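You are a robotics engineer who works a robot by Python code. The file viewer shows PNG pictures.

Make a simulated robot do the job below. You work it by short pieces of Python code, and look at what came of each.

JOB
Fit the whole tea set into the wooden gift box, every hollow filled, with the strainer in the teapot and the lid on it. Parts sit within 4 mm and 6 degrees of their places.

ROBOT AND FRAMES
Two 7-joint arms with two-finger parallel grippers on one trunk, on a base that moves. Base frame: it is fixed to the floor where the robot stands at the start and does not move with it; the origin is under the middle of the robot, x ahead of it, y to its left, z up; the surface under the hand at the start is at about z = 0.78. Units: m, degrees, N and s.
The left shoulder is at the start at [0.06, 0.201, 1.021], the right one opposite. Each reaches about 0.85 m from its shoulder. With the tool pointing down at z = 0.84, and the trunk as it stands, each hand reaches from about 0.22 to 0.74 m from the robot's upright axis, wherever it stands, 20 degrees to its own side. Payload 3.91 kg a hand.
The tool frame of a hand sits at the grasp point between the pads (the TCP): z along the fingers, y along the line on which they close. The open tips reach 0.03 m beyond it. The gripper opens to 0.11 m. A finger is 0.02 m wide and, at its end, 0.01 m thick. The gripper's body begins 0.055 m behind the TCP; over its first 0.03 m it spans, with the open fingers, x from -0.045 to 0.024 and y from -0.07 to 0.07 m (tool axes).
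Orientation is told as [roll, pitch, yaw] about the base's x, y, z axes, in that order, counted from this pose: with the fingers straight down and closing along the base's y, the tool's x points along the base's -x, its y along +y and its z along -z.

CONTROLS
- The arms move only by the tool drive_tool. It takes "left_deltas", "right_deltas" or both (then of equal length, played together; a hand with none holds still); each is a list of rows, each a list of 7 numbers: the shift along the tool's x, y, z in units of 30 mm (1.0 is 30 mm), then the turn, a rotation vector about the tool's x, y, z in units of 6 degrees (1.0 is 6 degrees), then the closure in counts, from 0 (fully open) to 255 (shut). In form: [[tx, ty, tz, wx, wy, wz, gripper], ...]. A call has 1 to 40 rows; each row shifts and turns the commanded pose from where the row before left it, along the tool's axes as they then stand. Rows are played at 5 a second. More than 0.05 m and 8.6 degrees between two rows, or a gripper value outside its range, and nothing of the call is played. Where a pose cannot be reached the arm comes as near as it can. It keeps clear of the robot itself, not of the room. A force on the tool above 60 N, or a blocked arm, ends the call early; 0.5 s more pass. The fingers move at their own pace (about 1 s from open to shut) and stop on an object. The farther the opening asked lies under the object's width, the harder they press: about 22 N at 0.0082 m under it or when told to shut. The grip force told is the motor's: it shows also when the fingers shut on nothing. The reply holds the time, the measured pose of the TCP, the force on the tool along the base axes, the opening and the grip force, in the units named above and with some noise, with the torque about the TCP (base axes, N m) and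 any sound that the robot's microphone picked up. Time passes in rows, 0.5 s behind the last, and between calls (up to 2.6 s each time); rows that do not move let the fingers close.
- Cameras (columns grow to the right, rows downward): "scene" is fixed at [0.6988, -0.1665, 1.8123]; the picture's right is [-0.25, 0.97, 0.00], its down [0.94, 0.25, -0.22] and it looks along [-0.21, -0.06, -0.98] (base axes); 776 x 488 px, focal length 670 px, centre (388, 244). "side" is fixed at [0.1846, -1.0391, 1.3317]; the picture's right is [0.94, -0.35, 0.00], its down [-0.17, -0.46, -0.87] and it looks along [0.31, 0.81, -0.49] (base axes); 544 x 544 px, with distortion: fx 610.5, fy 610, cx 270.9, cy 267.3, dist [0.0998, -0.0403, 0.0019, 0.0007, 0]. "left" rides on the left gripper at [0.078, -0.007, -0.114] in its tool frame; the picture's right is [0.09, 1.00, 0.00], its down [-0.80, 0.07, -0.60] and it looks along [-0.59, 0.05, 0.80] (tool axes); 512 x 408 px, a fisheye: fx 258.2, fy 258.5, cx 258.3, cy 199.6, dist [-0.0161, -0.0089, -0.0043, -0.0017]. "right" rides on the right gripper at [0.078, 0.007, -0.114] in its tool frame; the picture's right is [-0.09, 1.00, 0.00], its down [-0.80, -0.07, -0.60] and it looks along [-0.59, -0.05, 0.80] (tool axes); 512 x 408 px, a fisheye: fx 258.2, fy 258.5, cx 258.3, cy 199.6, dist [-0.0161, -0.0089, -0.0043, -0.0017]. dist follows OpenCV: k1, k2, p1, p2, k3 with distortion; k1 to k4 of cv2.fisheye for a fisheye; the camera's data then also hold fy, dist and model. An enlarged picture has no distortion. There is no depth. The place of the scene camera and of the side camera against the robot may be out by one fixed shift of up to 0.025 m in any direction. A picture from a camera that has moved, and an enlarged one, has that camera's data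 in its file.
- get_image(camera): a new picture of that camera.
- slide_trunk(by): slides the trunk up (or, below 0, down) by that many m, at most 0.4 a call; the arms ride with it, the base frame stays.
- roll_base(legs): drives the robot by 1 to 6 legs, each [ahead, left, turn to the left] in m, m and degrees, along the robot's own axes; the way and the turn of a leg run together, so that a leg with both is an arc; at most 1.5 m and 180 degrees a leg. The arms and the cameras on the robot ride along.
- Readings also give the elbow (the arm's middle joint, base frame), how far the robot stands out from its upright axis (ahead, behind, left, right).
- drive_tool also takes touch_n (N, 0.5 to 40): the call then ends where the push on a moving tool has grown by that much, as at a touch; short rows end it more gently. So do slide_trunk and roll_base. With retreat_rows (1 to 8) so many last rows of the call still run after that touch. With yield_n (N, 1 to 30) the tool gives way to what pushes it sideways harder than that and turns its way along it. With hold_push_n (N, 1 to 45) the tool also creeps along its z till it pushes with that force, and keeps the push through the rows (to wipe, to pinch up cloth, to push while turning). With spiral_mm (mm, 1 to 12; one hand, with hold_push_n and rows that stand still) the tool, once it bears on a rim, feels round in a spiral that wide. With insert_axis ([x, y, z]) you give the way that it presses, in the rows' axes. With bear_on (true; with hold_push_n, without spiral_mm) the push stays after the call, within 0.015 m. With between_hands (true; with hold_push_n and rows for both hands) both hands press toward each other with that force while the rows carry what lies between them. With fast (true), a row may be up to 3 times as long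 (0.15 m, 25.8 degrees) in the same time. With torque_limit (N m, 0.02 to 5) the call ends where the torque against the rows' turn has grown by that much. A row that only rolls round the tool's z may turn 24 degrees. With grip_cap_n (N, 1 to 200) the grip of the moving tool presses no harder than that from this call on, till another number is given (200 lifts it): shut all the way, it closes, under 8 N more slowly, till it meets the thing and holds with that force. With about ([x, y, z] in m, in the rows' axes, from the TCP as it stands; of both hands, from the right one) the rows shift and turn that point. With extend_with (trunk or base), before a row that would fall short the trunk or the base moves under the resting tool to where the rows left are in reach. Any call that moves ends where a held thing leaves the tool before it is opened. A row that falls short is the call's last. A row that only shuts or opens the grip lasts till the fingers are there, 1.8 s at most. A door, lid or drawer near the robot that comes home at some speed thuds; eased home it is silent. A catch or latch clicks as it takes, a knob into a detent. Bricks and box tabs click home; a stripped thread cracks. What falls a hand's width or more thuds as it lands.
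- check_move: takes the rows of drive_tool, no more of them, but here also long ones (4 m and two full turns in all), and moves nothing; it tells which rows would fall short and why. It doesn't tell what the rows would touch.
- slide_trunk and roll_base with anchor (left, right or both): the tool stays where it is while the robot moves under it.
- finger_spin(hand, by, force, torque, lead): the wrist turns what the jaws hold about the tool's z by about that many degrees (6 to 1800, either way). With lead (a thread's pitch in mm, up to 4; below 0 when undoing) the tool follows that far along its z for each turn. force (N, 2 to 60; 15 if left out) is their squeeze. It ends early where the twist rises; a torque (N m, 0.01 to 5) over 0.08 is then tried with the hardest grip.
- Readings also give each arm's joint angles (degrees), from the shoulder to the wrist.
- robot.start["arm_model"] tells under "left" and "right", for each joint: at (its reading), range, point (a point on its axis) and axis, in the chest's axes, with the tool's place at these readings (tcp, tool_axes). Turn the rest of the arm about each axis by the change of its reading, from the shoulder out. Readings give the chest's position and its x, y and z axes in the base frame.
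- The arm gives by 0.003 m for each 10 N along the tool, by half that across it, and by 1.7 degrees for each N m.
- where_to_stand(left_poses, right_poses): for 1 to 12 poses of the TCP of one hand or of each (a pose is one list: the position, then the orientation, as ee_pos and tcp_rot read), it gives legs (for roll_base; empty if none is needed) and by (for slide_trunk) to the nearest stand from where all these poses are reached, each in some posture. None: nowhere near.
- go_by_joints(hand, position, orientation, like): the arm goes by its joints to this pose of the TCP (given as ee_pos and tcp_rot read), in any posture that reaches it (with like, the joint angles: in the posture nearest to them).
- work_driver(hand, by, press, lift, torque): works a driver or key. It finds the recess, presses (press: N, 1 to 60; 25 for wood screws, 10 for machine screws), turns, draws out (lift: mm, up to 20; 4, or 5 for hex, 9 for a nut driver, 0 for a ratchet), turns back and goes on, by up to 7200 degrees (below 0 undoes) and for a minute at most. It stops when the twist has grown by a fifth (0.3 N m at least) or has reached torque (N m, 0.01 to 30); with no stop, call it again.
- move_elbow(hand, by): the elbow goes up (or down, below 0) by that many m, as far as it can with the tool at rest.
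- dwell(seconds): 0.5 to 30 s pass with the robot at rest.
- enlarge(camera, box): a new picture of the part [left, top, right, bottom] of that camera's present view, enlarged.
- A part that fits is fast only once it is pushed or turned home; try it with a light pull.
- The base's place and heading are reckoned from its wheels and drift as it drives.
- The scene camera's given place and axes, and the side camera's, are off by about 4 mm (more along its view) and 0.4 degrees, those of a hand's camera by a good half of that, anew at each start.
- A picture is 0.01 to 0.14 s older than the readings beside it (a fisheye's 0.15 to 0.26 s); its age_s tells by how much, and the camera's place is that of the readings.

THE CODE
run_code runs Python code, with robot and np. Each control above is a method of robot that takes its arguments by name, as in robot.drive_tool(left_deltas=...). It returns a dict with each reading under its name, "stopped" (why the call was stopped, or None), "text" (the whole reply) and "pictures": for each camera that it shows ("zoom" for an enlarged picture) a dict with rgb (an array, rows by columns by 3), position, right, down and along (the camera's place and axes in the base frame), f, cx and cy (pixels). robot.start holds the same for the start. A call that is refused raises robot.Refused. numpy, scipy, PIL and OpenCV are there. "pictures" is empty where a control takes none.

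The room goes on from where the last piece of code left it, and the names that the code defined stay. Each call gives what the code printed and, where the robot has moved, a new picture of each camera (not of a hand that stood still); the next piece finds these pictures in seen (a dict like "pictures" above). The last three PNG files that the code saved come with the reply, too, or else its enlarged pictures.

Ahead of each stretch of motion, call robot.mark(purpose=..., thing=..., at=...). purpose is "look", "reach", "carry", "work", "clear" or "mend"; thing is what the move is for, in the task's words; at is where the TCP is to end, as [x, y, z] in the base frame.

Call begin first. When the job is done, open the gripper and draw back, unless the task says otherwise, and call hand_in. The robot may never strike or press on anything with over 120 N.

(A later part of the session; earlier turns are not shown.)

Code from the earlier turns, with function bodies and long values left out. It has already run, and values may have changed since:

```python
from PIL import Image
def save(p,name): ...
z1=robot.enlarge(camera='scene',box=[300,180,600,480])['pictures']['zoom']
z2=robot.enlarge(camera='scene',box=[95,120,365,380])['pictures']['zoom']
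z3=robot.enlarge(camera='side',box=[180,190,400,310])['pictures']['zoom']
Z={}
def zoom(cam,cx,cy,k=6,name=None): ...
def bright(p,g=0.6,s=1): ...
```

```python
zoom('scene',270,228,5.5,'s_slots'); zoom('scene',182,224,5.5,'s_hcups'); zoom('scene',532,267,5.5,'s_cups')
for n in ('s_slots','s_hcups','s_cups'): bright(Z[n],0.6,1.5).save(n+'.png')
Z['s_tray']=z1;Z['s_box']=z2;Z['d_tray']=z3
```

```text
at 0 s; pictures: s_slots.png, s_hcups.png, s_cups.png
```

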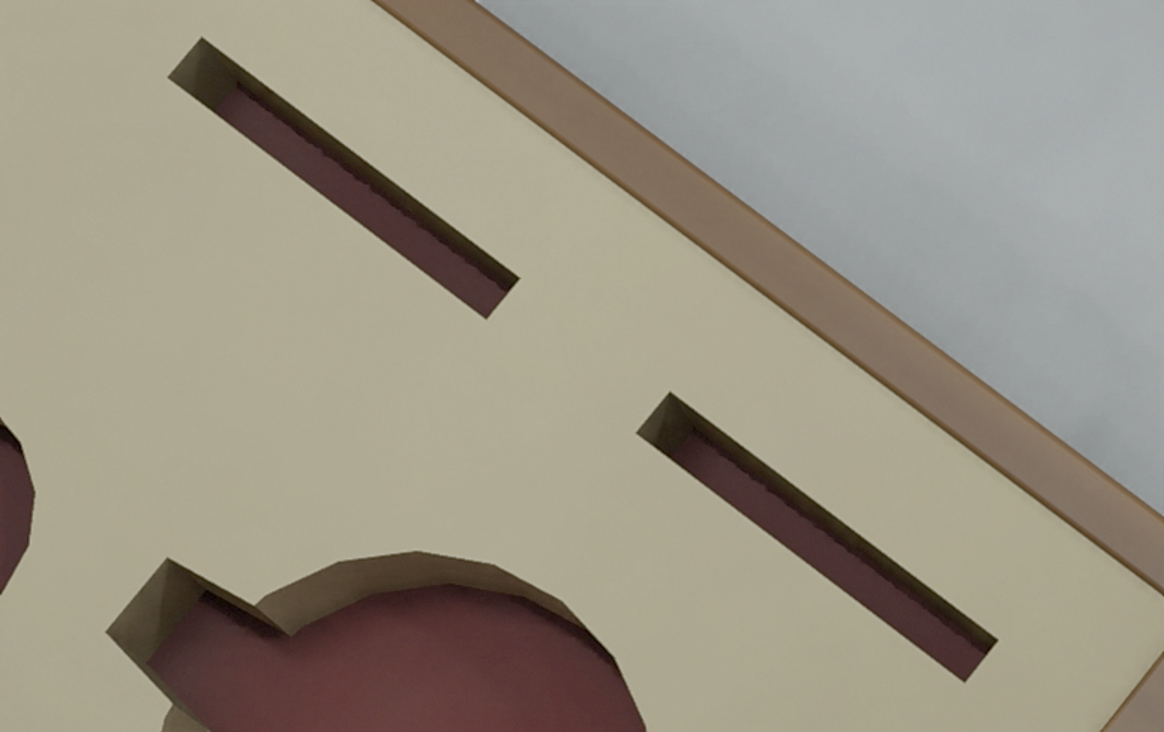

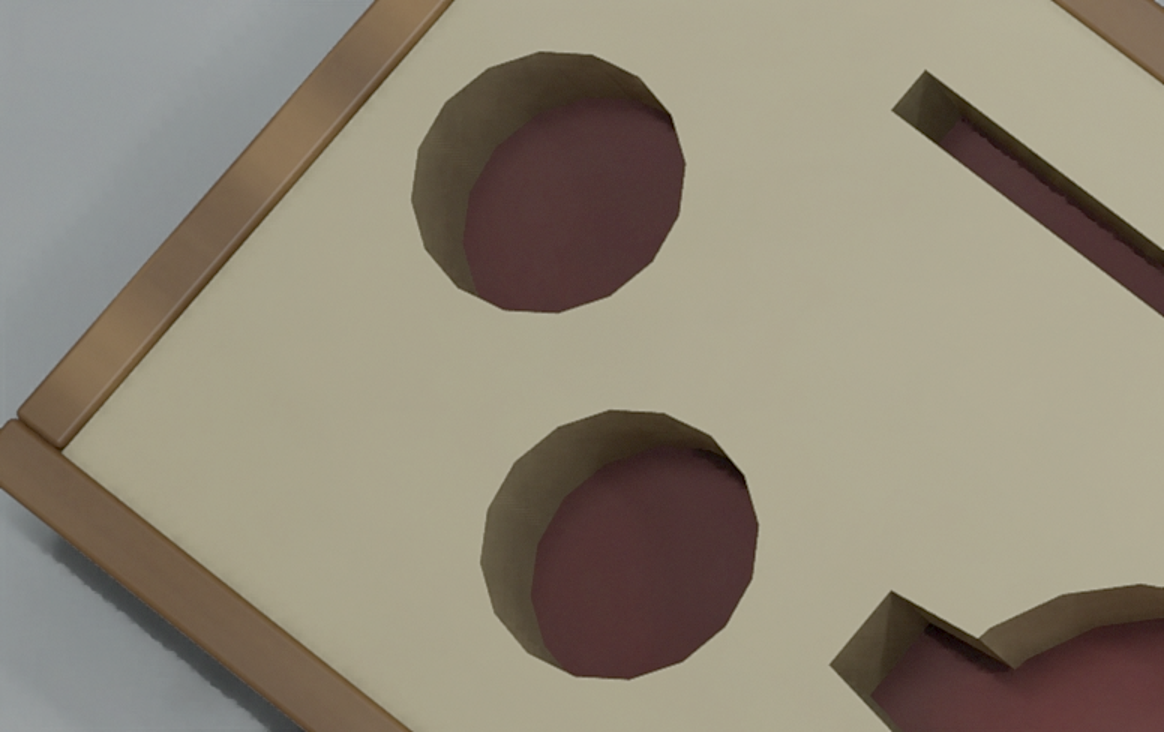

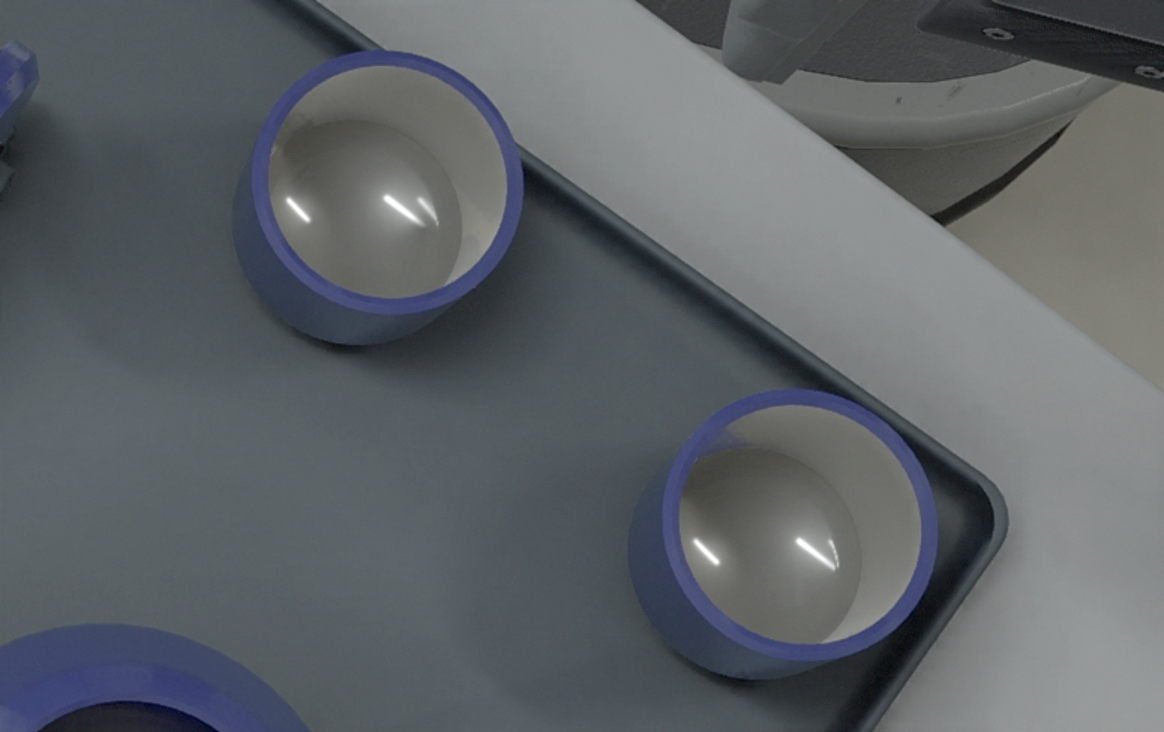

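```python
import cv2
from scipy.spatial.transform import Rotation as Rot
from scipy.optimize import least_squares
from scipy.ndimage import map_coordinates, gaussian_filter
np.set_printoptions(precision=4,suppress=True,linewidth=160)
CAMOF={'s':'scene','d':'side','l':'left','r':'right'}
CAL={c:np.zeros(6) for c in CAMOF.values()}; CAL['shift']=np.zeros(3)
def cam(n,cal=None):
    cal=cal or CAL
    p=Z[n]; c=CAMOF[n[0]]
    R=np.stack([p['right'],p['down'],p['along']],1); U,_,V=np.linalg.svd(R); R=U@V
    t=np.array(p['position'])+R@cal[c][:3]
    if c in('scene','side'): t=t+cal['shift']
    R=R@Rot.from_rotvec(cal[c][3:]).as_matrix()
    g=p.get('grp')
    if g and g in cal:
        t=t+cal[g][:3]; R=R@Rot.from_rotvec(cal[g][3:]).as_matrix()
    return t,R,p['f'],p['cx'],p['cy']
def proj(n,P,cal=None):
    t,R,f,cx,cy=cam(n,cal); q=(np.atleast_2d(P)-t)@R
    return np.stack([cx+f*q[:,0]/q[:,2],cy+f*q[:,1]/q[:,2]],1)
def rays(n,uv,cal=None):
    t,R,f,cx,cy=cam(n,cal); uv=np.atleast_2d(uv).astype(float)
    d=np.stack([(uv[:,0]-cx)/f,(uv[:,1]-cy)/f,np.ones(len(uv))],1)@R.T
    return t,d/np.linalg.norm(d,axis=1)[:,None]
def onz(n,uv,z,cal=None):
    t,d=rays(n,uv,cal); return t+d*((z-t[2])/d[:,2])[:,None]
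def tri(obs,cal=None):
    A=np.zeros((3,3));b=np.zeros(3);L=[]
    for n,uv in obs:
        t,d=rays(n,uv,cal); M=np.eye(3)-np.outer(d[0],d[0]);A+=M;b+=M@t;L.append((M,t))
    P=np.linalg.solve(A,b); return P,[np.linalg.norm(M@(P-t)) for M,t in L]
PT={}
def addp(n,s,**k):
    for a,uv in k.items(): PT.setdefault(a,[]).append((n,np.array(uv)/s))
addp('s_hpot',1.5,A=(957.5,608),B=(906,673),C=(800,485),D=(747,550),E=(308,89),F=(240,170),G=(405,142),H=(314,250))
addp('d_hpot',1.5,A=(299,117),B=(379,119),C=(322,229),D=(405,229),E=(399,637),F=(518,639),G=(364,560),H=(518,563))
addp('r_box',2,A=(818,696),B=(811,714),E=(523,619),F=(519,650),a1=(847,544),b1=(841,561),c1=(674,497),d1=(670,515),a2=(588,473),b2=(586,492),c2=(399,422),d2=(398,442))
addp('d_box',2,a1=(192,142),b1=(227,142),c1=(205,299.5),d1=(242,300.5),a2=(211,383),b2=(250,384),c2=(227,583),d2=(269,584))
addp('s_slots',1.5,a1=(998,640),b1=(965,682),c1=(670,392),d1=(636,433),a2=(520,278),b2=(486,319),c2=(202,37),d2=(168,77))
addp('l_tray',2,A=(56,808),B=(58,827),a1=(18,662),b1=(20,680))
for k,o in PT.items():
    P,e=tri([x for x in o if x[0][0] in 'sd']); P2,e2=tri(o); print(k,P,np.array(e),P2,np.array(e2))

def ell_edge(n,s,pts,chan,win=4,N=72,sign=0,rng=None,sig=0.8):
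    # refine an ellipse from rough points; returns edge points
    e=cv2.fitEllipse((np.array(pts,np.float32)/s))
    im=gaussian_filter(chan(Z[n]['rgb'].astype(float)),sig)
    for it in range(2):
        (x,y),(a,b),th=e; th=np.radians(th); t=np.linspace(0,2*np.pi,N,endpoint=False)
        Rm=np.array([[np.cos(th),-np.sin(th)],[np.sin(th),np.cos(th)]])
        P=np.stack([a/2*np.cos(t),b/2*np.sin(t)],1)@Rm.T+[x,y]
        Nn=np.stack([b*np.cos(t),a*np.sin(t)],1)@Rm.T;Nn/=np.linalg.norm(Nn,axis=1)[:,None]
        Q,off,g=snap(im,P,Nn,win,sign)
        ok=(np.abs(off)<win-0.5)&(g>0.3*np.median(g))
        e=cv2.fitEllipse(Q[ok].astype(np.float32)); win=max(win*0.6,2)
    return Q[ok]
def snap(im,P,Nn,win,sign=0):
    ss=np.arange(-win,win+.01,0.1)
    X=P[:,None,:]+Nn[:,None,:]*ss[None,:,None]
    v=map_coordinates(im,[X[...,1]-.5,X[...,0]-.5],order=3,mode='nearest')
    g=np.gradient(v,axis=1)*10; g=np.abs(g) if sign==0 else g*sign
    i=g.argmax(1); off=ss[i]
    return P+Nn*off[:,None],off,g.max(1)
RG=lambda a:(a[...,0]+a[...,1])/2
BL=lambda a:a[...,2]-(a[...,0]+a[...,1])/2
GR=lambda a:a.mean(2)
CI={}
def addc(name,n,s,pts,chan,**k): CI.setdefault(name,[]).append((n,ell_edge(n,s,pts,chan,**k)))
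addc('cupA','s_cups',1.5,[(268,180),(388,66),(507,180),(390,298),(305,100),(475,263)],RG,sign=-1)
addc('cupB','s_cups',1.5,[(679,520),(800,404),(922,525),(802,645),(712,440),(888,610)],RG,sign=-1)
addc('cupA','d_cups',1.5,[(165,337),(272,288),(380,333),(272,381),(200,302),(350,365)],RG,sign=-1)
addc('cupB','d_cups',1.5,[(253,140),(354,98),(455,137),(354,179),(285,109),(425,167)],RG,sign=-1)
addc('cupA','l_tray',2,[(543,485),(595,431),(661,497),(610,553),(558,445),(645,540)],RG,sign=-1,win=2.5)
addc('cupB','l_tray',2,[(765,620),(818,571),(871,622),(818,671),(780,586),(856,657)],RG,sign=-1,win=2.5)
addc('cupA','r_tray',2,[(443,482),(502,425),(533,457),(472,513),(462,442),(515,494)],RG,sign=-1,win=2.5)
addc('cupB','r_tray',2,[(581,552),(642,496),(668,520),(605,574),(603,512),(648,556)],RG,sign=-1,win=2.5)
addc('h1','s_hcups',1.5,[(412,200),(560,52),(685,165),(540,312),(445,105),(653,261)],RG,sign=1)
addc('h2','s_hcups',1.5,[(481,562),(635,410),(758,525),(605,678),(514,463),(724,626)],RG,sign=1)
addc('h1','d_box',2,[(386,708),(486,636),(615,720),(515,795),(415,654),(588,776)],RG,sign=1)
addc('h2','d_box',2,[(549,548),(638,485),(765,560),(677,624),(573,502),(745,608)],RG,sign=1)
addc('h1','r_box',2,[(228,502),(272,464),(351,535),(305,571),(245,472),(335,562)],RG,sign=1,win=3)
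def show(n,layers,s=1.5,name=None,g=0.6):
    im=np.array(bright(Z[n],g,s))
    for pts,col in layers:
        for u,v in np.atleast_2d(pts): 
            if np.isfinite(u+v) and abs(u)<1e4 and abs(v)<1e4: cv2.circle(im,(int((u*s-.5)*16),int((v*s-.5)*16)),18,col,-1,cv2.LINE_AA,4)
    Image.fromarray(im).save((name or n+'_o')+'.png')
for n in ('d_cups','l_tray','r_tray'):
    show(n,[(q,(255,0,0)) for k in CI for m,q in CI[k] if m==n],1.5)
```

```text
A [ 0.6158 -0.3399  0.8105] [0.002 0.002] [ 0.6151 -0.349   0.8214] [0.0118 0.0053 0.0084 0.0056]
B [ 0.6285 -0.3452  0.8104] [0.0022 0.0022] [ 0.6273 -0.354   0.8208] [0.0116 0.0047 0.008  0.0059]
C [ 0.6028 -0.3714  0.81  ] [0.0021 0.0021] [ 0.6028 -0.3714  0.81  ] [0.0021 0.0021]
D [ 0.6156 -0.3767  0.8103] [0.0022 0.0022] [ 0.6156 -0.3767  0.8103] [0.0022 0.0022]
E [ 0.5596 -0.4721  0.8096] [0.0026 0.0026] [ 0.5586 -0.4793  0.8177] [0.0107 0.0024 0.0108]
F [ 0.5759 -0.4789  0.8097] [0.0028 0.0028] [ 0.575  -0.4859  0.8179] [0.0106 0.0025 0.0106]
G [ 0.5641 -0.4534  0.8095] [0.0026 0.0026] [ 0.5641 -0.4534  0.8095] [0.0026 0.0026]
H [ 0.5858 -0.4626  0.8097] [0.0027 0.0027] [ 0.5858 -0.4626  0.8097] [0.0027 0.0027]
a1 [ 0.5346 -0.3176  0.8102] [0.0015 0.0015] [ 0.535  -0.3274  0.8207] [0.0085 0.0052 0.0119 0.0059]
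b1 [ 0.544  -0.3214  0.8104] [0.0017 0.0017] [ 0.544  -0.331   0.8206] [0.0083 0.0048 0.0118 0.006 ]
c1 [ 0.505  -0.3903  0.81  ] [0.0019 0.0019] [ 0.5049 -0.3983  0.8168] [0.0108 0.0022 0.0103]
d1 [ 0.5142 -0.3942  0.8099] [0.002 0.002] [ 0.5139 -0.402   0.8165] [0.0104 0.0018 0.01  ]
a2 [ 0.491  -0.4241  0.8094] [0.002 0.002] [ 0.4907 -0.4324  0.817 ] [0.0112 0.0022 0.0108]
b2 [ 0.5004 -0.428   0.8094] [0.0022 0.0022] [ 0.4999 -0.4359  0.8165] [0.0106 0.0018 0.0104]
c2 [ 0.4612 -0.4969  0.8088] [0.0024 0.0024] [ 0.461  -0.5045  0.8177] [0.0112 0.0026 0.0112]
d2 [ 0.4705 -0.5008  0.8088] [0.0025 0.0025] [ 0.47   -0.5083  0.8174] [0.0109 0.0023 0.011 ]
at 0 s; pictures: d_cups_o.png, l_tray_o.png, r_tray_o.png
```

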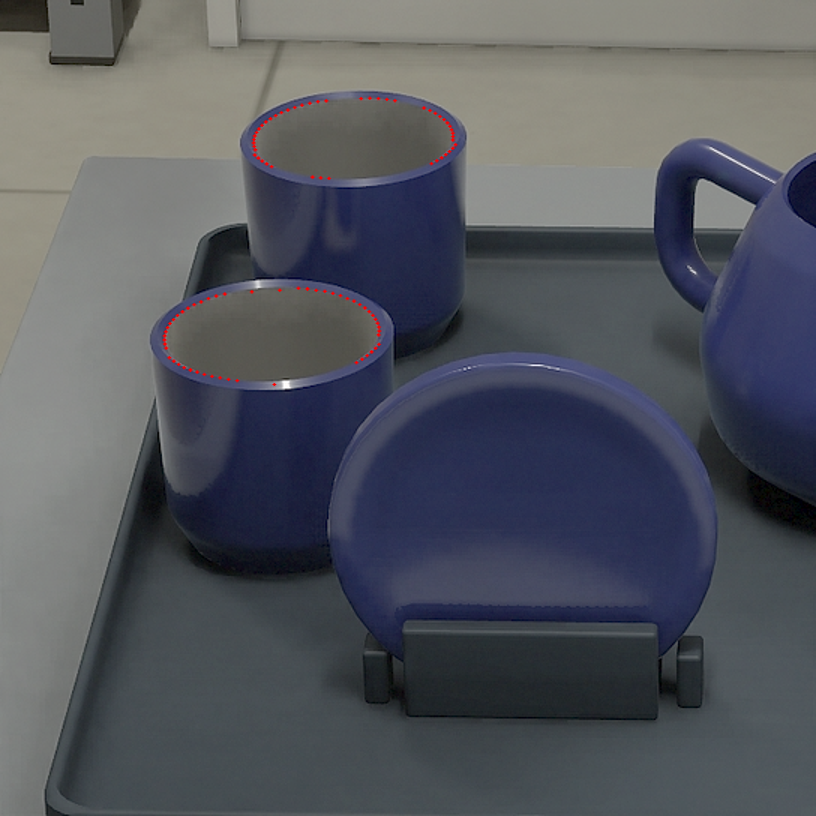

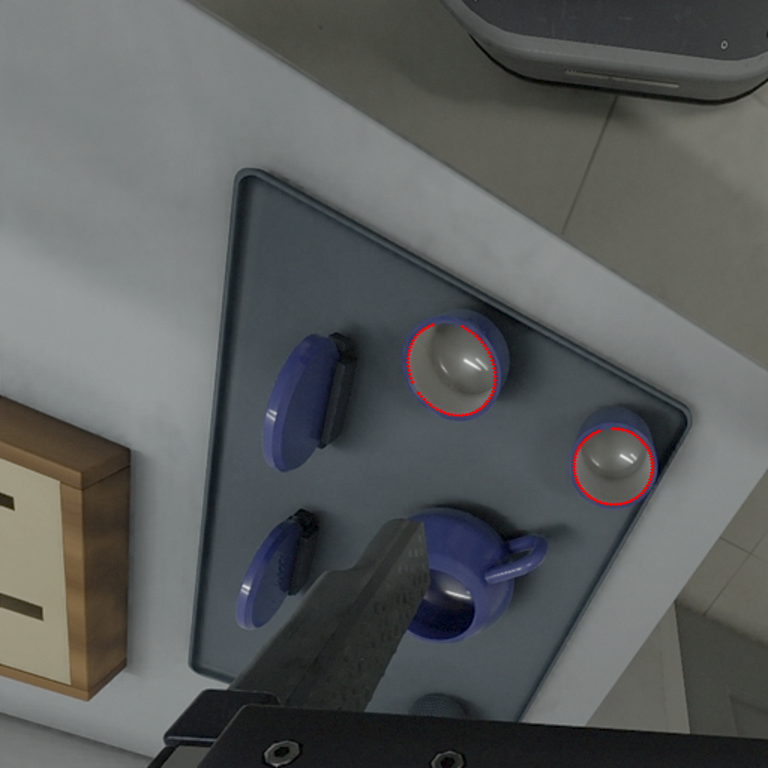

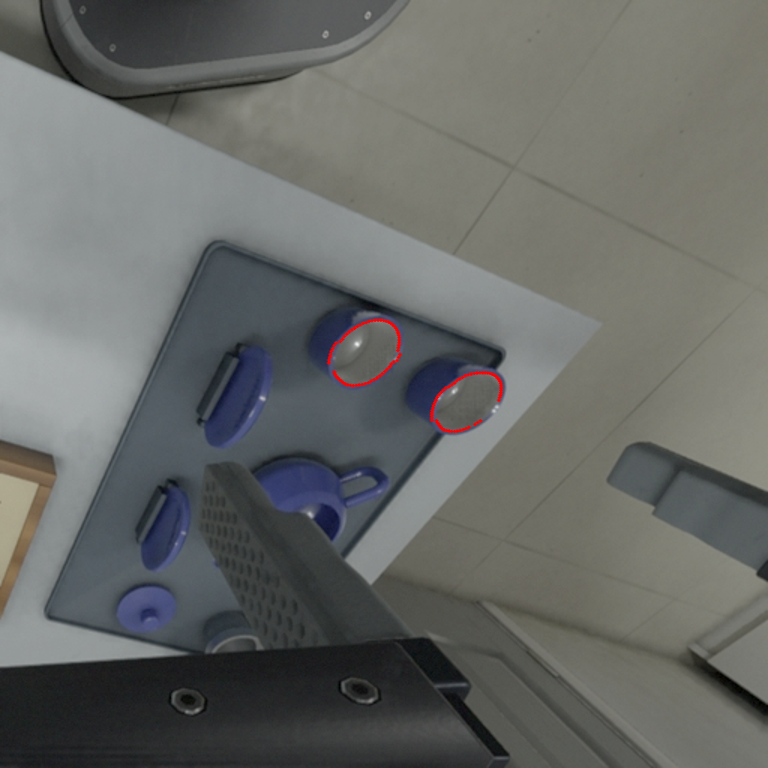

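```python
CI['cupA']=[x for x in CI['cupA'] if x[0]!='d_cups'];CI['cupB']=[x for x in CI['cupB'] if x[0]!='d_cups']
addc('cupA','d_cups',1.5,[(165,337),(272,288),(380,333),(272,381),(200,302),(350,365)],BL,sign=1)
addc('cupB','d_cups',1.5,[(253,140),(354,98),(455,137),(354,179),(285,109),(425,167)],BL,sign=1)
BB=lambda a:a[...,2]
addc('pot','s_pot',1.5,[(445,360),(610,193),(777,355),(612,523),(495,240),(730,474)],BL,sign=1)
addc('pot','d_pot',1.5,[(278,256),(405,204),(532,257),(405,309),(315,220),(495,293)],BB,sign=1)
addc('str','s_lid',1.5,[(633,530),(783,376),(937,535),(787,692),(678,420),(893,645)],RG,sign=-1)
addc('lid','s_lid',1.5,[(253,212),(402,61),(551,214),(402,367),(297,106),(507,321)],BL,sign=-1)
CI['str'].append(('d_lid',np.array([(359,173),(630,182),(494,120),(494,235),(400,134),(590,139),(400,216),(590,221)])/1.5))
CI['lid'].append(('d_lid',np.array([(365,543),(662,548),(512,614),(408,593),(618,596),(400,494),(620,499)])/1.5))
FOAM=set('A B C D E F G H a1 b1 c1 d1 a2 b2 c2 d2 h1 h2 hp'.split())
FE={}
def init_feats():
    for k,o in PT.items():
        if k not in FE: FE[k]=tri(o)[0]
    for k,o in CI.items():
        if k not in FE:
            P=tri([(n,cv2.fitEllipse(q.astype(np.float32))[0]) for n,q in o])[0]
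            r=np.linalg.norm(onz(o[0][0],o[0][1],P[2])-P,axis=1).mean(); FE[k]=np.r_[P,r]
EXTRA=[]
def BA(verbose=True):
    init_feats()
    grps=sorted({Z[n].get('grp') for o in list(PT.values())+list(CI.values()) for n,_ in o}-{None})
    for g in grps: CAL.setdefault(g,np.zeros(6))
    ck=list(CAL); fk=list(FE)
    x0=np.concatenate([CAL[k] for k in ck]+[FE[k] for k in fk])
    def unpack(x):
        i=0;c={};f={}
        for k in ck: c[k]=x[i:i+len(CAL[k])];i+=len(CAL[k])
        for k in fk: f[k]=x[i:i+len(FE[k])];i+=len(FE[k])
        return c,f
    def res(x,det=False):
        c,f=unpack(x);r=[];D={}
        for k,o in PT.items():
            for n,uv in o: e=(proj(n,f[k],c)[0]-uv); r.append(e/0.5); D[k,n]=e
        for k,o in CI.items():
            for n,q in o:
                W=onz(n,q,f[k][2],c); d=W-f[k][:3]; L=np.linalg.norm(d,axis=1); u=d/L[:,None]
                P0=f[k][:3]+u*f[k][3]; a=proj(n,P0,c); b=proj(n,P0+1e-4*np.cross([0,0,1],u),c)
                t=(b-a);t/=np.linalg.norm(t,axis=1)[:,None]; e=(q-a)[:,0]*t[:,1]-(q-a)[:,1]*t[:,0]
                r.append(e/0.5*min(1,np.sqrt(12/len(e)))); D[k,n]=np.array([e.mean(),e.std()])
        for k in ck:
            if k in('scene','side'): r.append(c[k]/np.r_[.003,.003,.005,[np.radians(.3)]*3])
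            elif k in('left','right'): r.append(c[k]/np.r_[.0015,.0015,.0025,[np.radians(.17)]*3])
            elif k=='shift': r.append(c[k]/.02)
            else: r.append(c[k]/np.r_[[.0003]*3,[np.radians(.08)]*3])
        zs=np.array([f[k][2] for k in fk if k in FOAM]); r.append((zs-zs.mean())/1e-4)
        r.append([(f['cupA'][2]-f['cupB'][2])/1e-4])
        for fn in EXTRA: r.append(fn(c,f))
        return D if det else np.concatenate(r)
    s=least_squares(res,x0,x_scale=1e-3,loss='soft_l1',f_scale=2,max_nfev=30)
    c,f=unpack(s.x); CAL.update(c);FE.update(f)
    sd=np.sqrt(np.diag(np.linalg.pinv(s.jac.T@s.jac))); sc,sf=unpack(sd)
    print('cost',s.cost,len(s.fun))
    if verbose:
        for k in ck: print(k,CAL[k][:3]*1000,np.degrees(CAL[k][3:]))
        for k in fk: print(k,FE[k],'+-',np.round(sf[k]*1000,1))
    return res(s.x,True)
D=BA()
for k,v in D.items():
    if np.abs(v).max()>0.7: print(k,v)
```

```text
cost 144.35107407596297 1348
scene [-0.8235 -0.0208 -6.1124] [ 0.0896 -0.3518 -0.1629]
side [-0.6231  1.3854  3.0297] [0.1364 0.145  0.0585]
left [-0.4817 -1.1583 -0.8875] [ 0.1108  0.0019 -0.1726]
right [0.7268 1.0068 0.746 ] [-0.2147 -0.0653  0.1909]
shift [  4.1414 -11.3182   6.6074] []
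A [ 0.6201 -0.3571  0.8214] +- [2.1 1.6 2.4]
B [ 0.6327 -0.3623  0.8213] +- [2.1 1.6 2.4]
C [ 0.607  -0.3886  0.8213] +- [2.1 1.7 2.4]
D [ 0.6198 -0.3938  0.8213] +- [2.1 1.7 2.4]
E [ 0.5637 -0.4893  0.8213] +- [2.  1.9 2.4]
F [ 0.5801 -0.4961  0.8214] +- [2.  2.  2.4]
G [ 0.5683 -0.4707  0.8213] +- [2.  1.9 2.4]
H [ 0.5899 -0.4798  0.8213] +- [2.1 1.9 2.4]
a1 [ 0.539  -0.3353  0.8214] +- [1.9 1.5 2.4]
b1 [ 0.5482 -0.339   0.8213] +- [1.9 1.5 2.4]
c1 [ 0.5093 -0.408   0.8214] +- [1.9 1.7 2.4]
d1 [ 0.5185 -0.4119  0.8214] +- [1.9 1.7 2.4]
a2 [ 0.4954 -0.442   0.8213] +- [1.8 1.8 2.4]
b2 [ 0.5046 -0.4457  0.8213] +- [1.9 1.8 2.4]
c2 [ 0.4656 -0.5147  0.8214] +- [1.8 2.  2.4]
d2 [ 0.4748 -0.5185  0.8213] +- [1.9 2.  2.4]
cupA [ 0.4422 -0.0652  0.8299  0.022 ] +- [1.7 1.3 2.3 0.1]
cupB [0.4854 0.0214 0.83   0.022 ] +- [1.8 1.4 2.3 0.1]
h1 [ 0.5049 -0.5771  0.8213  0.0258] +- [1.9 2.2 2.4 0.1]
h2 [ 0.5683 -0.5413  0.8213  0.0258] +- [2.  2.1 2.4 0.1]
pot [ 0.5768 -0.0843  0.8479  0.0266] +- [1.9 1.3 2.3 0.1]
str [ 0.7323 -0.1103  0.8312  0.0291] +- [2.4 1.4 2.4 0.1]
lid [ 0.693  -0.1974  0.7942  0.0301] +- [2.3 1.4 2.5 0.1]
('A', 'r_box') [ 0.3925 -0.7343]
('B', 'r_box') [0.0562 0.8908]
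('cupA', 'r_tray') [-0.5703  0.8707]
('cupB', 'r_tray') [-0.5444  0.7822]
('str', 'd_lid') [0.0613 1.2   ]
('lid', 'd_lid') [0.1341 1.9767]
at 0 s; pictures: none, as the robot has not moved
```

```python
zf=FE['A'][2]
def fitc(W):
    A=np.c_[2*W[:,:2],np.ones(len(W))];s=np.linalg.lstsq(A,(W[:,:2]**2).sum(1),rcond=None)[0]
    r=np.sqrt(s[2]+s[0]**2+s[1]**2);d=np.linalg.norm(W[:,:2]-s[:2],axis=1);return np.r_[s[:2],r,d.min(),d.max()]
V=onz('s_hpot',np.array([(496,93),(581,81.5),(666,97),(741,136),(798,198),(833,274),(841.5,359),(822,446),(713,582),(633,620),(545,632),(459,617),(383,576),(325,513),(291,435),(285,349),(305,263),(416,132)])/1.5,zf)
print('pot hollow',fitc(V))
for k in('h1','h2'):
    for n,q in CI[k]: print(k,n,fitc(onz(n,q,zf)))
def zat(n,uv,xy):
    t,d=rays(n,uv);d=d[0];s=np.dot(np.array(xy)-t[:2],d[:2])/np.dot(d[:2],d[:2]);P=t+s*d;return P[2],np.linalg.norm(P[:2]-xy)
print('floor',zat('d_hpot',np.array((307,374))/1.5,FE['C'][:2]),zat('d_hpot',np.array((390,376))/1.5,FE['D'][:2]),zat('d_hpot',np.array((365,262))/1.5,FE['B'][:2]))
print('slot floor',zat('d_box',np.array((223,227))/2,FE['b1'][:2]),zat('d_box',np.array((245,473))/2,FE['b2'][:2]))
for z in (0.785,0.788,0.79,0.792): print(z,np.linalg.norm(onz('d_box',np.array([(480,731),(430,738),(550,750)])/2,z)[:,:2]-FE['h1'][:2],axis=1))
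print('slot w,l',np.linalg.norm(FE['a1']-FE['b1']),np.linalg.norm(FE['c2']-FE['d2']),np.linalg.norm(FE['a1']-FE['c1']))
u=(FE['a1']+FE['b1']-FE['c2']-FE['d2']);print('box dir',np.degrees(np.arctan2(u[1],u[0])))
u=(FE['A']+FE['B']-FE['E']-FE['F']);print('pot hollow dir',np.degrees(np.arctan2(u[1],u[0])))
hp=fitc(V)[:2]
print('handle slot w',np.linalg.norm(FE['A']-FE['B']),'reach',np.linalg.norm((FE['A']+FE['B'])[:2]/2-hp),'spout',np.linalg.norm(FE['E']-FE['F']),np.linalg.norm(FE['G']-FE['H']),np.linalg.norm((FE['E']+FE['F'])[:2]/2-hp))
q=ell_edge('s_pot',1.5,[(315,375),(585,107),(860,385),(590,654),(392,187),(782,575)],BL,sign=-1)
for z in (0.80,0.805,0.81): print('pot body',z,fitc(onz('s_pot',q,z)))
q=ell_edge('s_cups',1.5,[(252,180),(388,50),(523,180),(390,315),(293,88),(487,274)],BL,sign=-1);print('cup outer',fitc(onz('s_cups',q,FE['cupA'][2])))
print('spout',tri([('s_pot',np.array((177,443))/1.5),('d_pot',np.array((664,387))/1.5)]))
print('handle bend',tri([('s_pot',np.array((1005,288))/1.5),('d_pot',np.array((180,225))/1.5)]))
print('knob top',tri([('s_lid',np.array((400,211))/1.5),('d_lid',np.array((520,443))/1.5)]))
# rectified side views through each axis
def rect(n,c,name,hw=0.06,z0=0.77,z1=0.87,k=9000):
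    t=cam(n)[0];d=np.array(c[:2])-t[:2];d/=np.linalg.norm(d);e=np.array([d[1],-d[0],0])
    xs=np.arange(-hw,hw,1/k);zs=np.arange(z1,z0,-1/k);X,Zz=np.meshgrid(xs,zs)
    P=np.r_[c[:2],0]+X.reshape(-1,1)*e+Zz.reshape(-1,1)*[0,0,1];uv=proj(n,P).reshape(*X.shape,2).astype(np.float32)-.5
    im=cv2.remap(np.array(bright(Z[n],0.5)),uv[...,0],uv[...,1],cv2.INTER_CUBIC);o=im.copy()
    for x in np.arange(-0.1,0.1,0.01): cv2.line(o,(int((x+hw)*k),0),(int((x+hw)*k),2000),(255,255,0),1);cv2.putText(im,'%d'%round(x*1000),(int((x+hw)*k)+2,12),0,0.45,(255,0,0),1)
    for z in np.arange(z0,z1,0.01): cv2.line(o,(0,int((z1-z)*k)),(3000,int((z1-z)*k)),(255,255,0),1);cv2.putText(im,'%d'%round(z*1000),(2,int((z1-z)*k)-2),0,0.45,(255,0,0),1)
    Image.fromarray(cv2.addWeighted(im,.75,o,.25,0)).save(name+'.png')
    print(name,'elev',np.degrees(np.arctan2(t[2]-(z0+z1)/2,np.linalg.norm(np.array(c[:2])-t[:2]))))
rect('d_pot',FE['pot'],'a',0.07,0.75,0.87,8000);rect('d_lid',FE['str'],'b',0.04,0.76,0.85);rect('d_lid',FE['lid'],'c',0.04,0.76,0.83)
```

```text
pot hollow [ 0.5962 -0.4336  0.0469  0.0466  0.0471]
h1 s_hcups [ 0.505  -0.5771  0.0258  0.0256  0.0261]
h1 d_box [ 0.5048 -0.5772  0.0258  0.0256  0.0261]
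h1 r_box [ 0.5048 -0.5771  0.0256  0.0253  0.0259]
h2 s_hcups [ 0.5684 -0.5413  0.0258  0.0256  0.0261]
h2 d_box [ 0.5681 -0.5415  0.0258  0.0256  0.0261]
floor (np.float64(0.7915291491779937), np.float64(7.213108772064319e-05)) (np.float64(0.7914252154304877), np.float64(0.00016384346046148898)) (np.float64(0.79157889471096), np.float64(0.0003163773248950319))
slot floor (np.float64(0.7916962050693065), np.float64(0.00036265542615933984)) (np.float64(0.7919190828723749), np.float64(0.0002538159060139916))
0.785 [0.033  0.0318 0.0326]
0.788 [0.0298 0.029  0.0296]
0.79 [0.0276 0.0272 0.0276]
0.792 [0.0255 0.0254 0.0257]
slot w,l 0.009899159506393248 0.009935570175908215 0.0785388690839087
box dir 67.73828569387464
pot hollow dir 67.72618579304766
handle slot w 0.013631101223543428 reach 0.07987341900935381 spout 0.017713622232994525 0.023464184117615076 0.06387890444666483
pot body 0.8 [ 0.5751 -0.083   0.0459  0.0457  0.0461]
pot body 0.805 [ 0.5757 -0.0835  0.0457  0.0455  0.0459]
pot body 0.81 [ 0.5763 -0.0839  0.0455  0.0453  0.0457]
cup outer [ 0.4422 -0.0653  0.0251  0.0249  0.0252]
spout (array([ 0.6077, -0.1483,  0.8417]), [np.float64(7.274522298662268e-05), np.float64(7.274522298661022e-05)])
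handle bend (array([ 0.5479, -0.0235,  0.8335]), [np.float64(0.0005169677637705677), np.float64(0.0005169677637706216)])
knob top (array([ 0.6929, -0.1973,  0.8169]), [np.float64(0.00011281391878974376), np.float64(0.00011281391878967659)])
a elev 26.829629624051307
b elev 26.078055147883617
c elev 28.65874098089717
at 0 s; pictures: a.png, b.png, c.png
```

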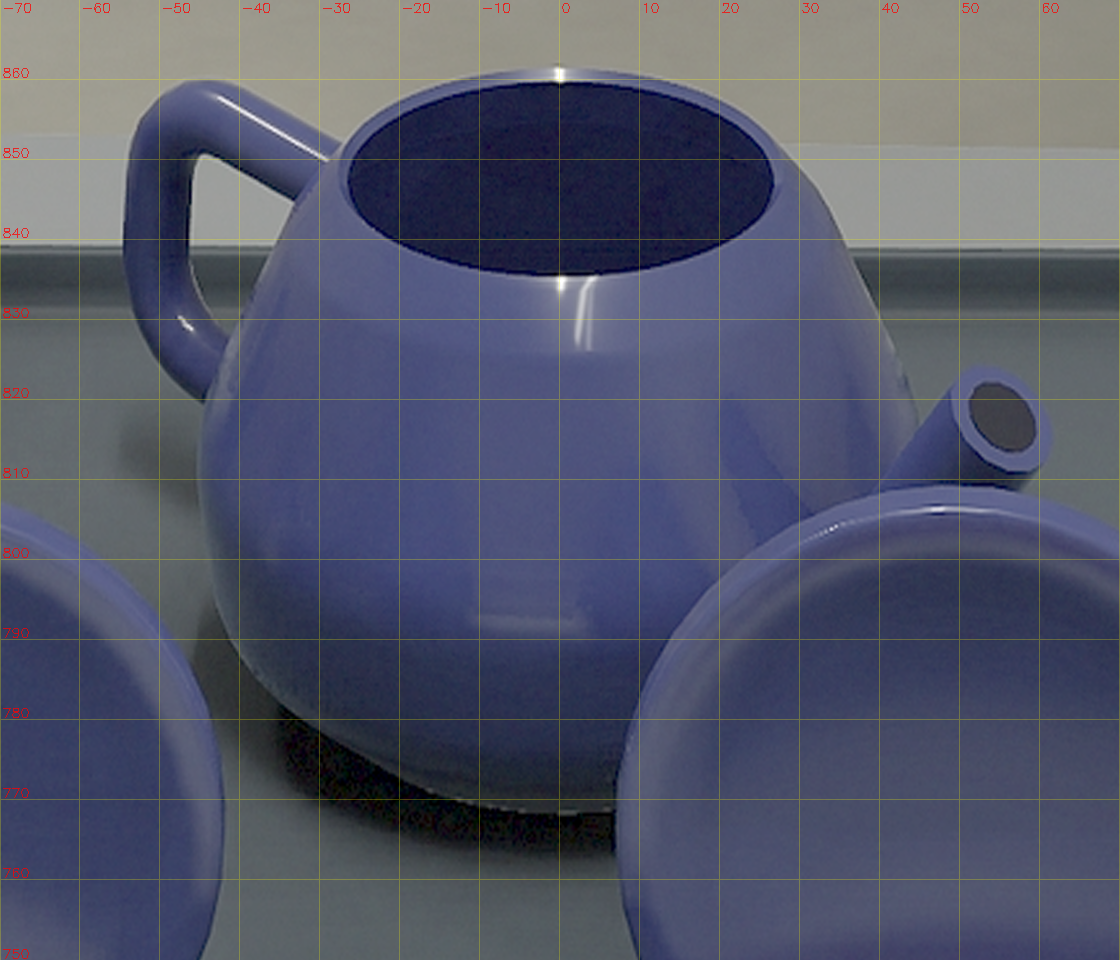

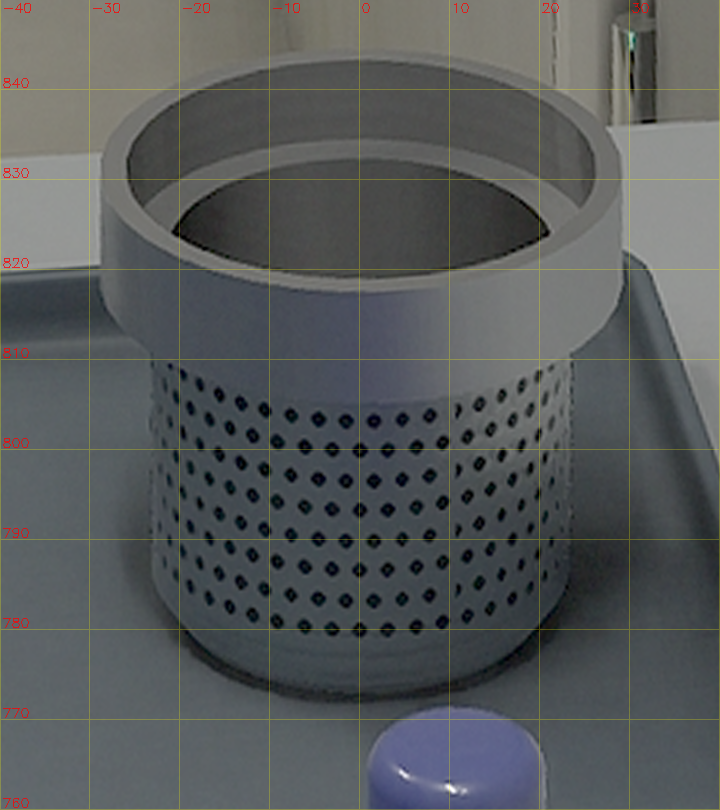

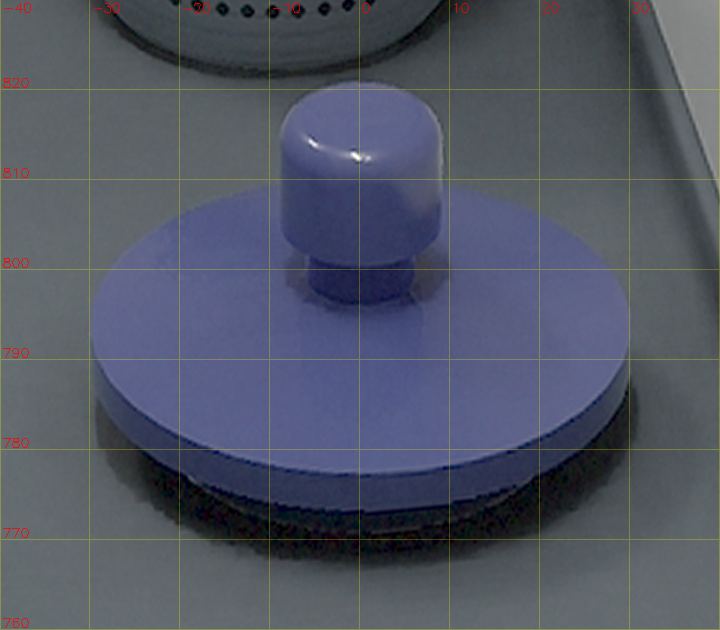

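```python
FE0={k:v.copy() for k,v in FE.items()}
# pot profile from silhouette: for each z, max radius that stays inside the silhouette rays
sil=np.array([(191,408),(191,425),(193,445),(197,468),(203,487),(212,503),(225,518),(245,535),(270,552),(300,570),(330,582),(370,589),(400,590),(193,385),(563,272),(575,294),(590,324),(603,354),(610,375),(614,392),(550,256),(538,241)])/1.5
im=gaussian_filter(BL(Z['d_pot']['rgb'].astype(float)),1)
c2=np.array([403,410])/1.5;Nn=sil-c2;Nn/=np.linalg.norm(Nn,axis=1)[:,None]
Q,off,g=snap(im,sil,Nn,3,-1);print(np.round(off,1))
for z in np.arange(0.783,0.85,0.003):
    d=np.linalg.norm(onz('d_pot',Q,z)[:,:2]-FE['pot'][:2],axis=1);print(round(z,3),round(d.min()*1000,1),end=' | ')
print()
Z['s_full']=robot.start['pictures']['scene']
print('table edge',onz('s_full',[(627,291),(240,2),(490,487)],0.779))
zoom('scene',449,250,6,'s_sa1');zoom('scene',403,312,6,'s_sa2');zoom('side',273,260,4.5,'d_sau')
for n in('s_sa1','s_sa2'): bright(Z[n],0.55,2).crop((400,100,1150,876)).save(n+'.png')
bright(Z['d_sau'],0.5,2.2).crop((0,300,1197,900)).save('d_sau.png')
```

```text
[ 0.3 -0.3 -1.5 -1.3 -0.9 -0.5  0.   0.3 -1.1 -2.3 -2.  -0.9 -1.7  0.4 -0.2 -0.9 -2.4 -0.4  0.9 -3.  -0.2 -1.2]
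0.783 25.8 | 0.786 31.0 | 0.789 34.8 | 0.792 38.4 | 0.795 41.5 | 0.798 43.1 | 0.801 43.8 | 0.804 44.2 | 0.807 44.6 | 0.81 45.0 | 0.813 44.5 | 0.816 43.7 | 0.819 43.7 | 0.822 42.8 | 0.825 41.6 | 0.828 39.7 | 0.831 38.6 | 0.834 37.6 | 0.837 36.0 | 0.84 34.7 | 0.843 32.5 | 0.846 30.0 | 0.849 28.1 | 
table edge [[ 0.453   0.1376  0.779 ]
 [ 0.124  -0.6063  0.779 ]
 [ 0.7931 -0.0045  0.779 ]]
at 0 s; pictures: s_sa1.png, s_sa2.png, d_sau.png
```

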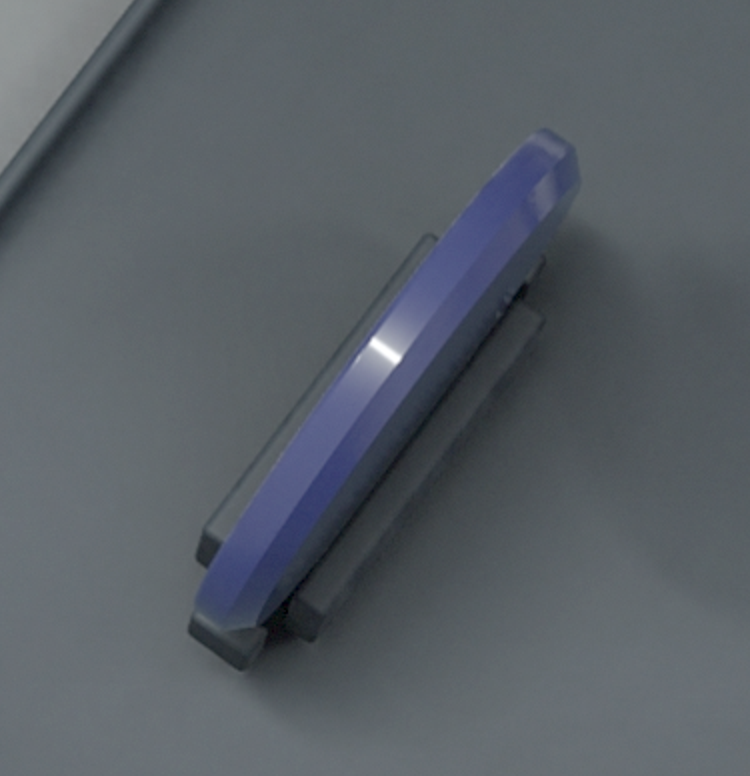

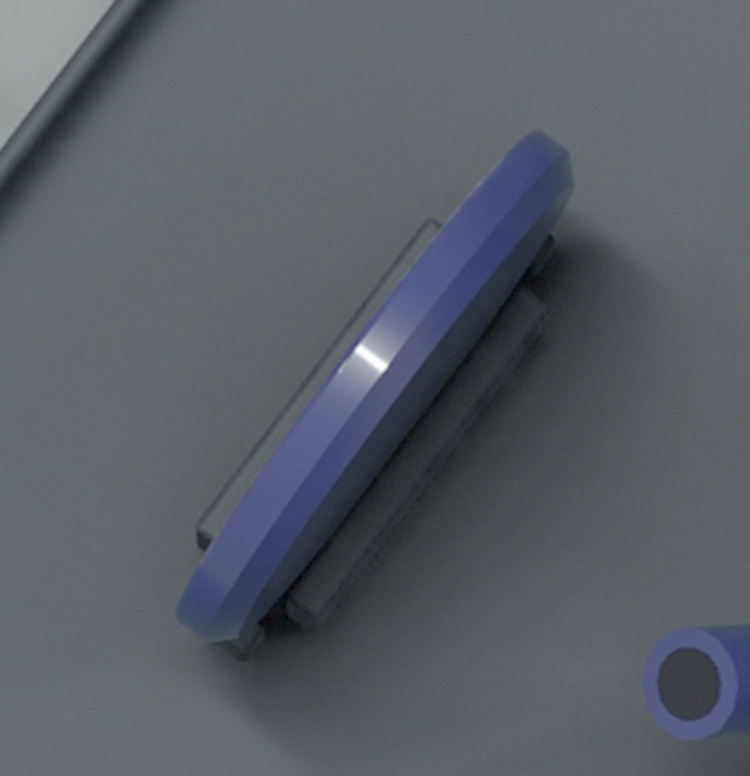

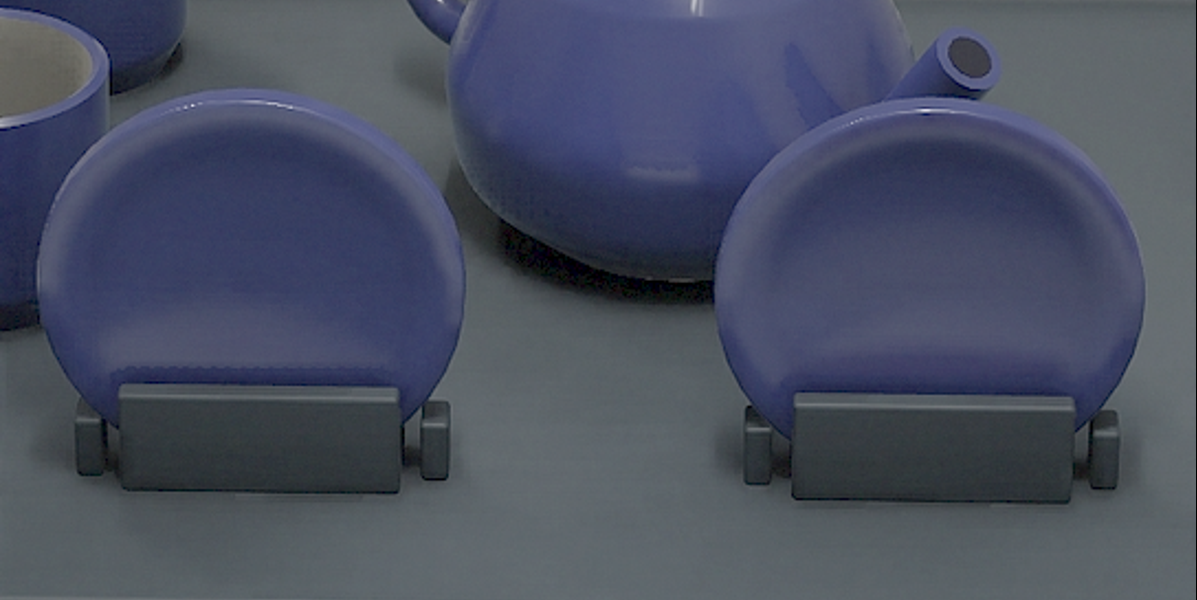

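```python
def zavg(cam_,cx,cy,k,name,N=4):
    ps=[zoom(cam_,cx,cy,k) for _ in range(N)];p=dict(ps[0]);p['rgb']=np.mean([q['rgb'].astype(float) for q in ps],0);Z[name]=p;return p
zavg('side',282,238,6,'d_pot2',4)
ring=np.array([(268,245),(250,270),(236,292),(222,320),(210,345),(199,365),(193,385),(191,408),(191,425),(195,445),(198,468),(204,487),(212,503),(225,518),(245,535),(270,552),(300,570),(330,582),(370,589),(400,590)])/1.5
ring2=np.array([(538,241),(550,256),(563,272),(575,294),(588,324),(603,354),(610,375),(613,392)])/1.5
def dens(r,k=4):
    t=np.arange(0,len(r)-1+1e-9,1/k);P=np.stack([np.interp(t,range(len(r)),r[:,i]) for i in(0,1)],1)
    T=np.gradient(gaussian_filter(P,(2,0),mode='nearest'),axis=0);N_=np.stack([T[:,1],-T[:,0]],1);N_/=np.linalg.norm(N_,axis=1)[:,None];return P,N_
a=Z['d_pot2']['rgb'];im=gaussian_filter(a[...,1],0.7)
QQ=[]
for r_ in(ring,ring2):
    P,N_=dens(r_);Q,off,g=snap(im,P,N_,2.5,0);ok=(abs(off)<2.3)&(g>0.8);QQ.append(Q[ok])
    print([ (round(z*1000),round(np.linalg.norm(onz('d_pot2',Q[ok],z)[:,:2]-FE['pot'][:2],axis=1).min()*1000,1).item()) for z in np.arange(0.795,0.843,0.002)])
show('d_pot2',[(np.vstack(QQ),(255,0,0))],2,'a',0.45)
# saucers: front rim circle
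def fit_disc(obs,x0):
    def res(x):
        c=x[:3];n=np.array([np.cos(x[3])*np.cos(x[4]),np.sin(x[3])*np.cos(x[4]),np.sin(x[4])]);r=[]
        for nm,q in obs:
            h=disc_outline(nm,c,n,*x[5:])
            r+= [cv2.pointPolygonTest(h,(float(u),float(v)),True) for u,v in q]
        return np.array(r)
    s=least_squares(res,x0,diff_step=None,x_scale=[1e-3]*3+[.02,.02]+[1e-3]*(len(x0)-5),jac=lambda x:np.stack([(res(x+e)-res(x-e))/(2*e.sum()) for e in np.diag([5e-5]*3+[1e-3]*2+[5e-5]*(len(x)-5))],1),loss='soft_l1',f_scale=0.7)
    return s.x,np.std(s.fun)
def disc_outline(nm,c,n,R=0.038,t1=0.005,t2=0.008,dr=0.002):
    u=np.cross([0,0,1],n);u/=np.linalg.norm(u);v=np.cross(n,u);a=np.linspace(0,2*np.pi,120)[:,None];C=np.cos(a)*u+np.sin(a)*v
    P=np.vstack([c+R*C,c+R*C+n*t1,c+(R-dr)*C+n*t2]);return cv2.convexHull(proj(nm,P).astype(np.float32))
o1=[('s_sa1',(np.array([(543,128),(520,148),(480,188),(440,238),(370,338),(300,432),(250,500),(215,555),(197,592),(196,612),(222,631),(257,624),(573,147),(580,180)])+[400,100])/2),
    ('d_sau',(np.array([(38,275),(48,220),(75,165),(120,122),(180,96),(250,88),(320,98),(385,129),(430,175),(457,228),(466,283),(459,340),(435,390),(50,345),(75,388)])+[0,300])/2.2)]
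o2=[('s_sa2',(np.array([(535,131),(510,149),(475,184),(440,226),(355,345),(280,445),(230,515),(195,570),(178,605),(180,623),(205,640),(238,638),(570,153),(574,187)])+[400,100])/2),
    ('d_sau',(np.array([(714,285),(724,230),(752,175),(800,130),(860,104),(930,97),(1000,108),(1065,140),(1110,185),(1137,238),(1145,293),(1137,350),(1113,400),(725,352),(750,398)])+[0,300])/2.2)]
for o,px in((o1,(449,250)),(o2,(403,312))):
    c=onz('s_full',px,0.821)[0];x,sd=fit_disc(o,np.r_[c,np.radians(67),0,.038,.005,.008,.002]);print(x[:3],np.degrees(x[3:5]),x[5:],sd)
print('rack',tri([('s_sa1',(np.array((432,234))+[400,100])/2),('d_sau',(np.array((120,392))+[0,300])/2.2)]))
P=tri([('s_sa1',(np.array((432,234))+[400,100])/2),('d_sau',(np.array((120,392))+[0,300])/2.2)])[0]
print('tray z',zat('d_sau',np.array((122,790))/2.2,P[:2]))
poses=[[.5768,-.0843,.843,0,0,-64],[.5962,-.4336,.85,0,0,-112],[.7323,-.1103,.85,0,0,0],[.7323,-.1103,.95,0,0,0],[.5683,-.5413,.853,0,0,-22],[.5683,-.5413,.94,0,0,-22],[.4854,.0214,.846,0,0,0],[.485,-.48,.87,0,0,67]]
print(robot.where_to_stand(right_poses=poses)['text'])
```

```text
[(795, 41.6), (797, 42.7), (799, 43.1), (801, 43.5), (803, 43.7), (805, 44.0), (807, 44.3), (809, 44.6), (811, 45.0), (813, 45.1), (815, 44.8), (817, 44.2), (819, 43.4), (821, 42.9), (823, 42.5), (825, 41.8), (827, 40.5), (829, 39.3), (831, 38.6), (833, 38.2), (835, 37.3), (837, 36.2), (839, 34.8), (841, 33.5)]
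[(795, 65.3), (797, 62.4), (799, 59.7), (801, 57.1), (803, 54.7), (805, 52.5), (807, 50.5), (809, 48.8), (811, 47.3), (813, 46.2), (815, 45.4), (817, 44.9), (819, 44.3), (821, 43.3), (823, 42.5), (825, 41.8), (827, 40.9), (829, 40.0), (831, 39.0), (833, 38.1), (835, 37.2), (837, 36.2), (839, 35.3), (841, 34.3)]
[ 0.4679 -0.152   0.8219] [67.6797  0.4067] [0.0379 0.0057 0.0076 0.0032] 0.5800595784810291
[ 0.579  -0.1971  0.821 ] [67.8143  0.6349] [0.0379 0.0066 0.0074 0.0025] 0.9824567912646742
rack (array([ 0.4442, -0.1479,  0.8041]), [np.float64(3.316475202834123e-05), np.float64(3.316475202836808e-05)])
tray z (np.float64(0.783884454363439), np.float64(0.0003453935322772136))
legs: [[0.15, 0.0, 0.0]]
by: 0.1
at 0 s; pictures: scene, side, a.png
```

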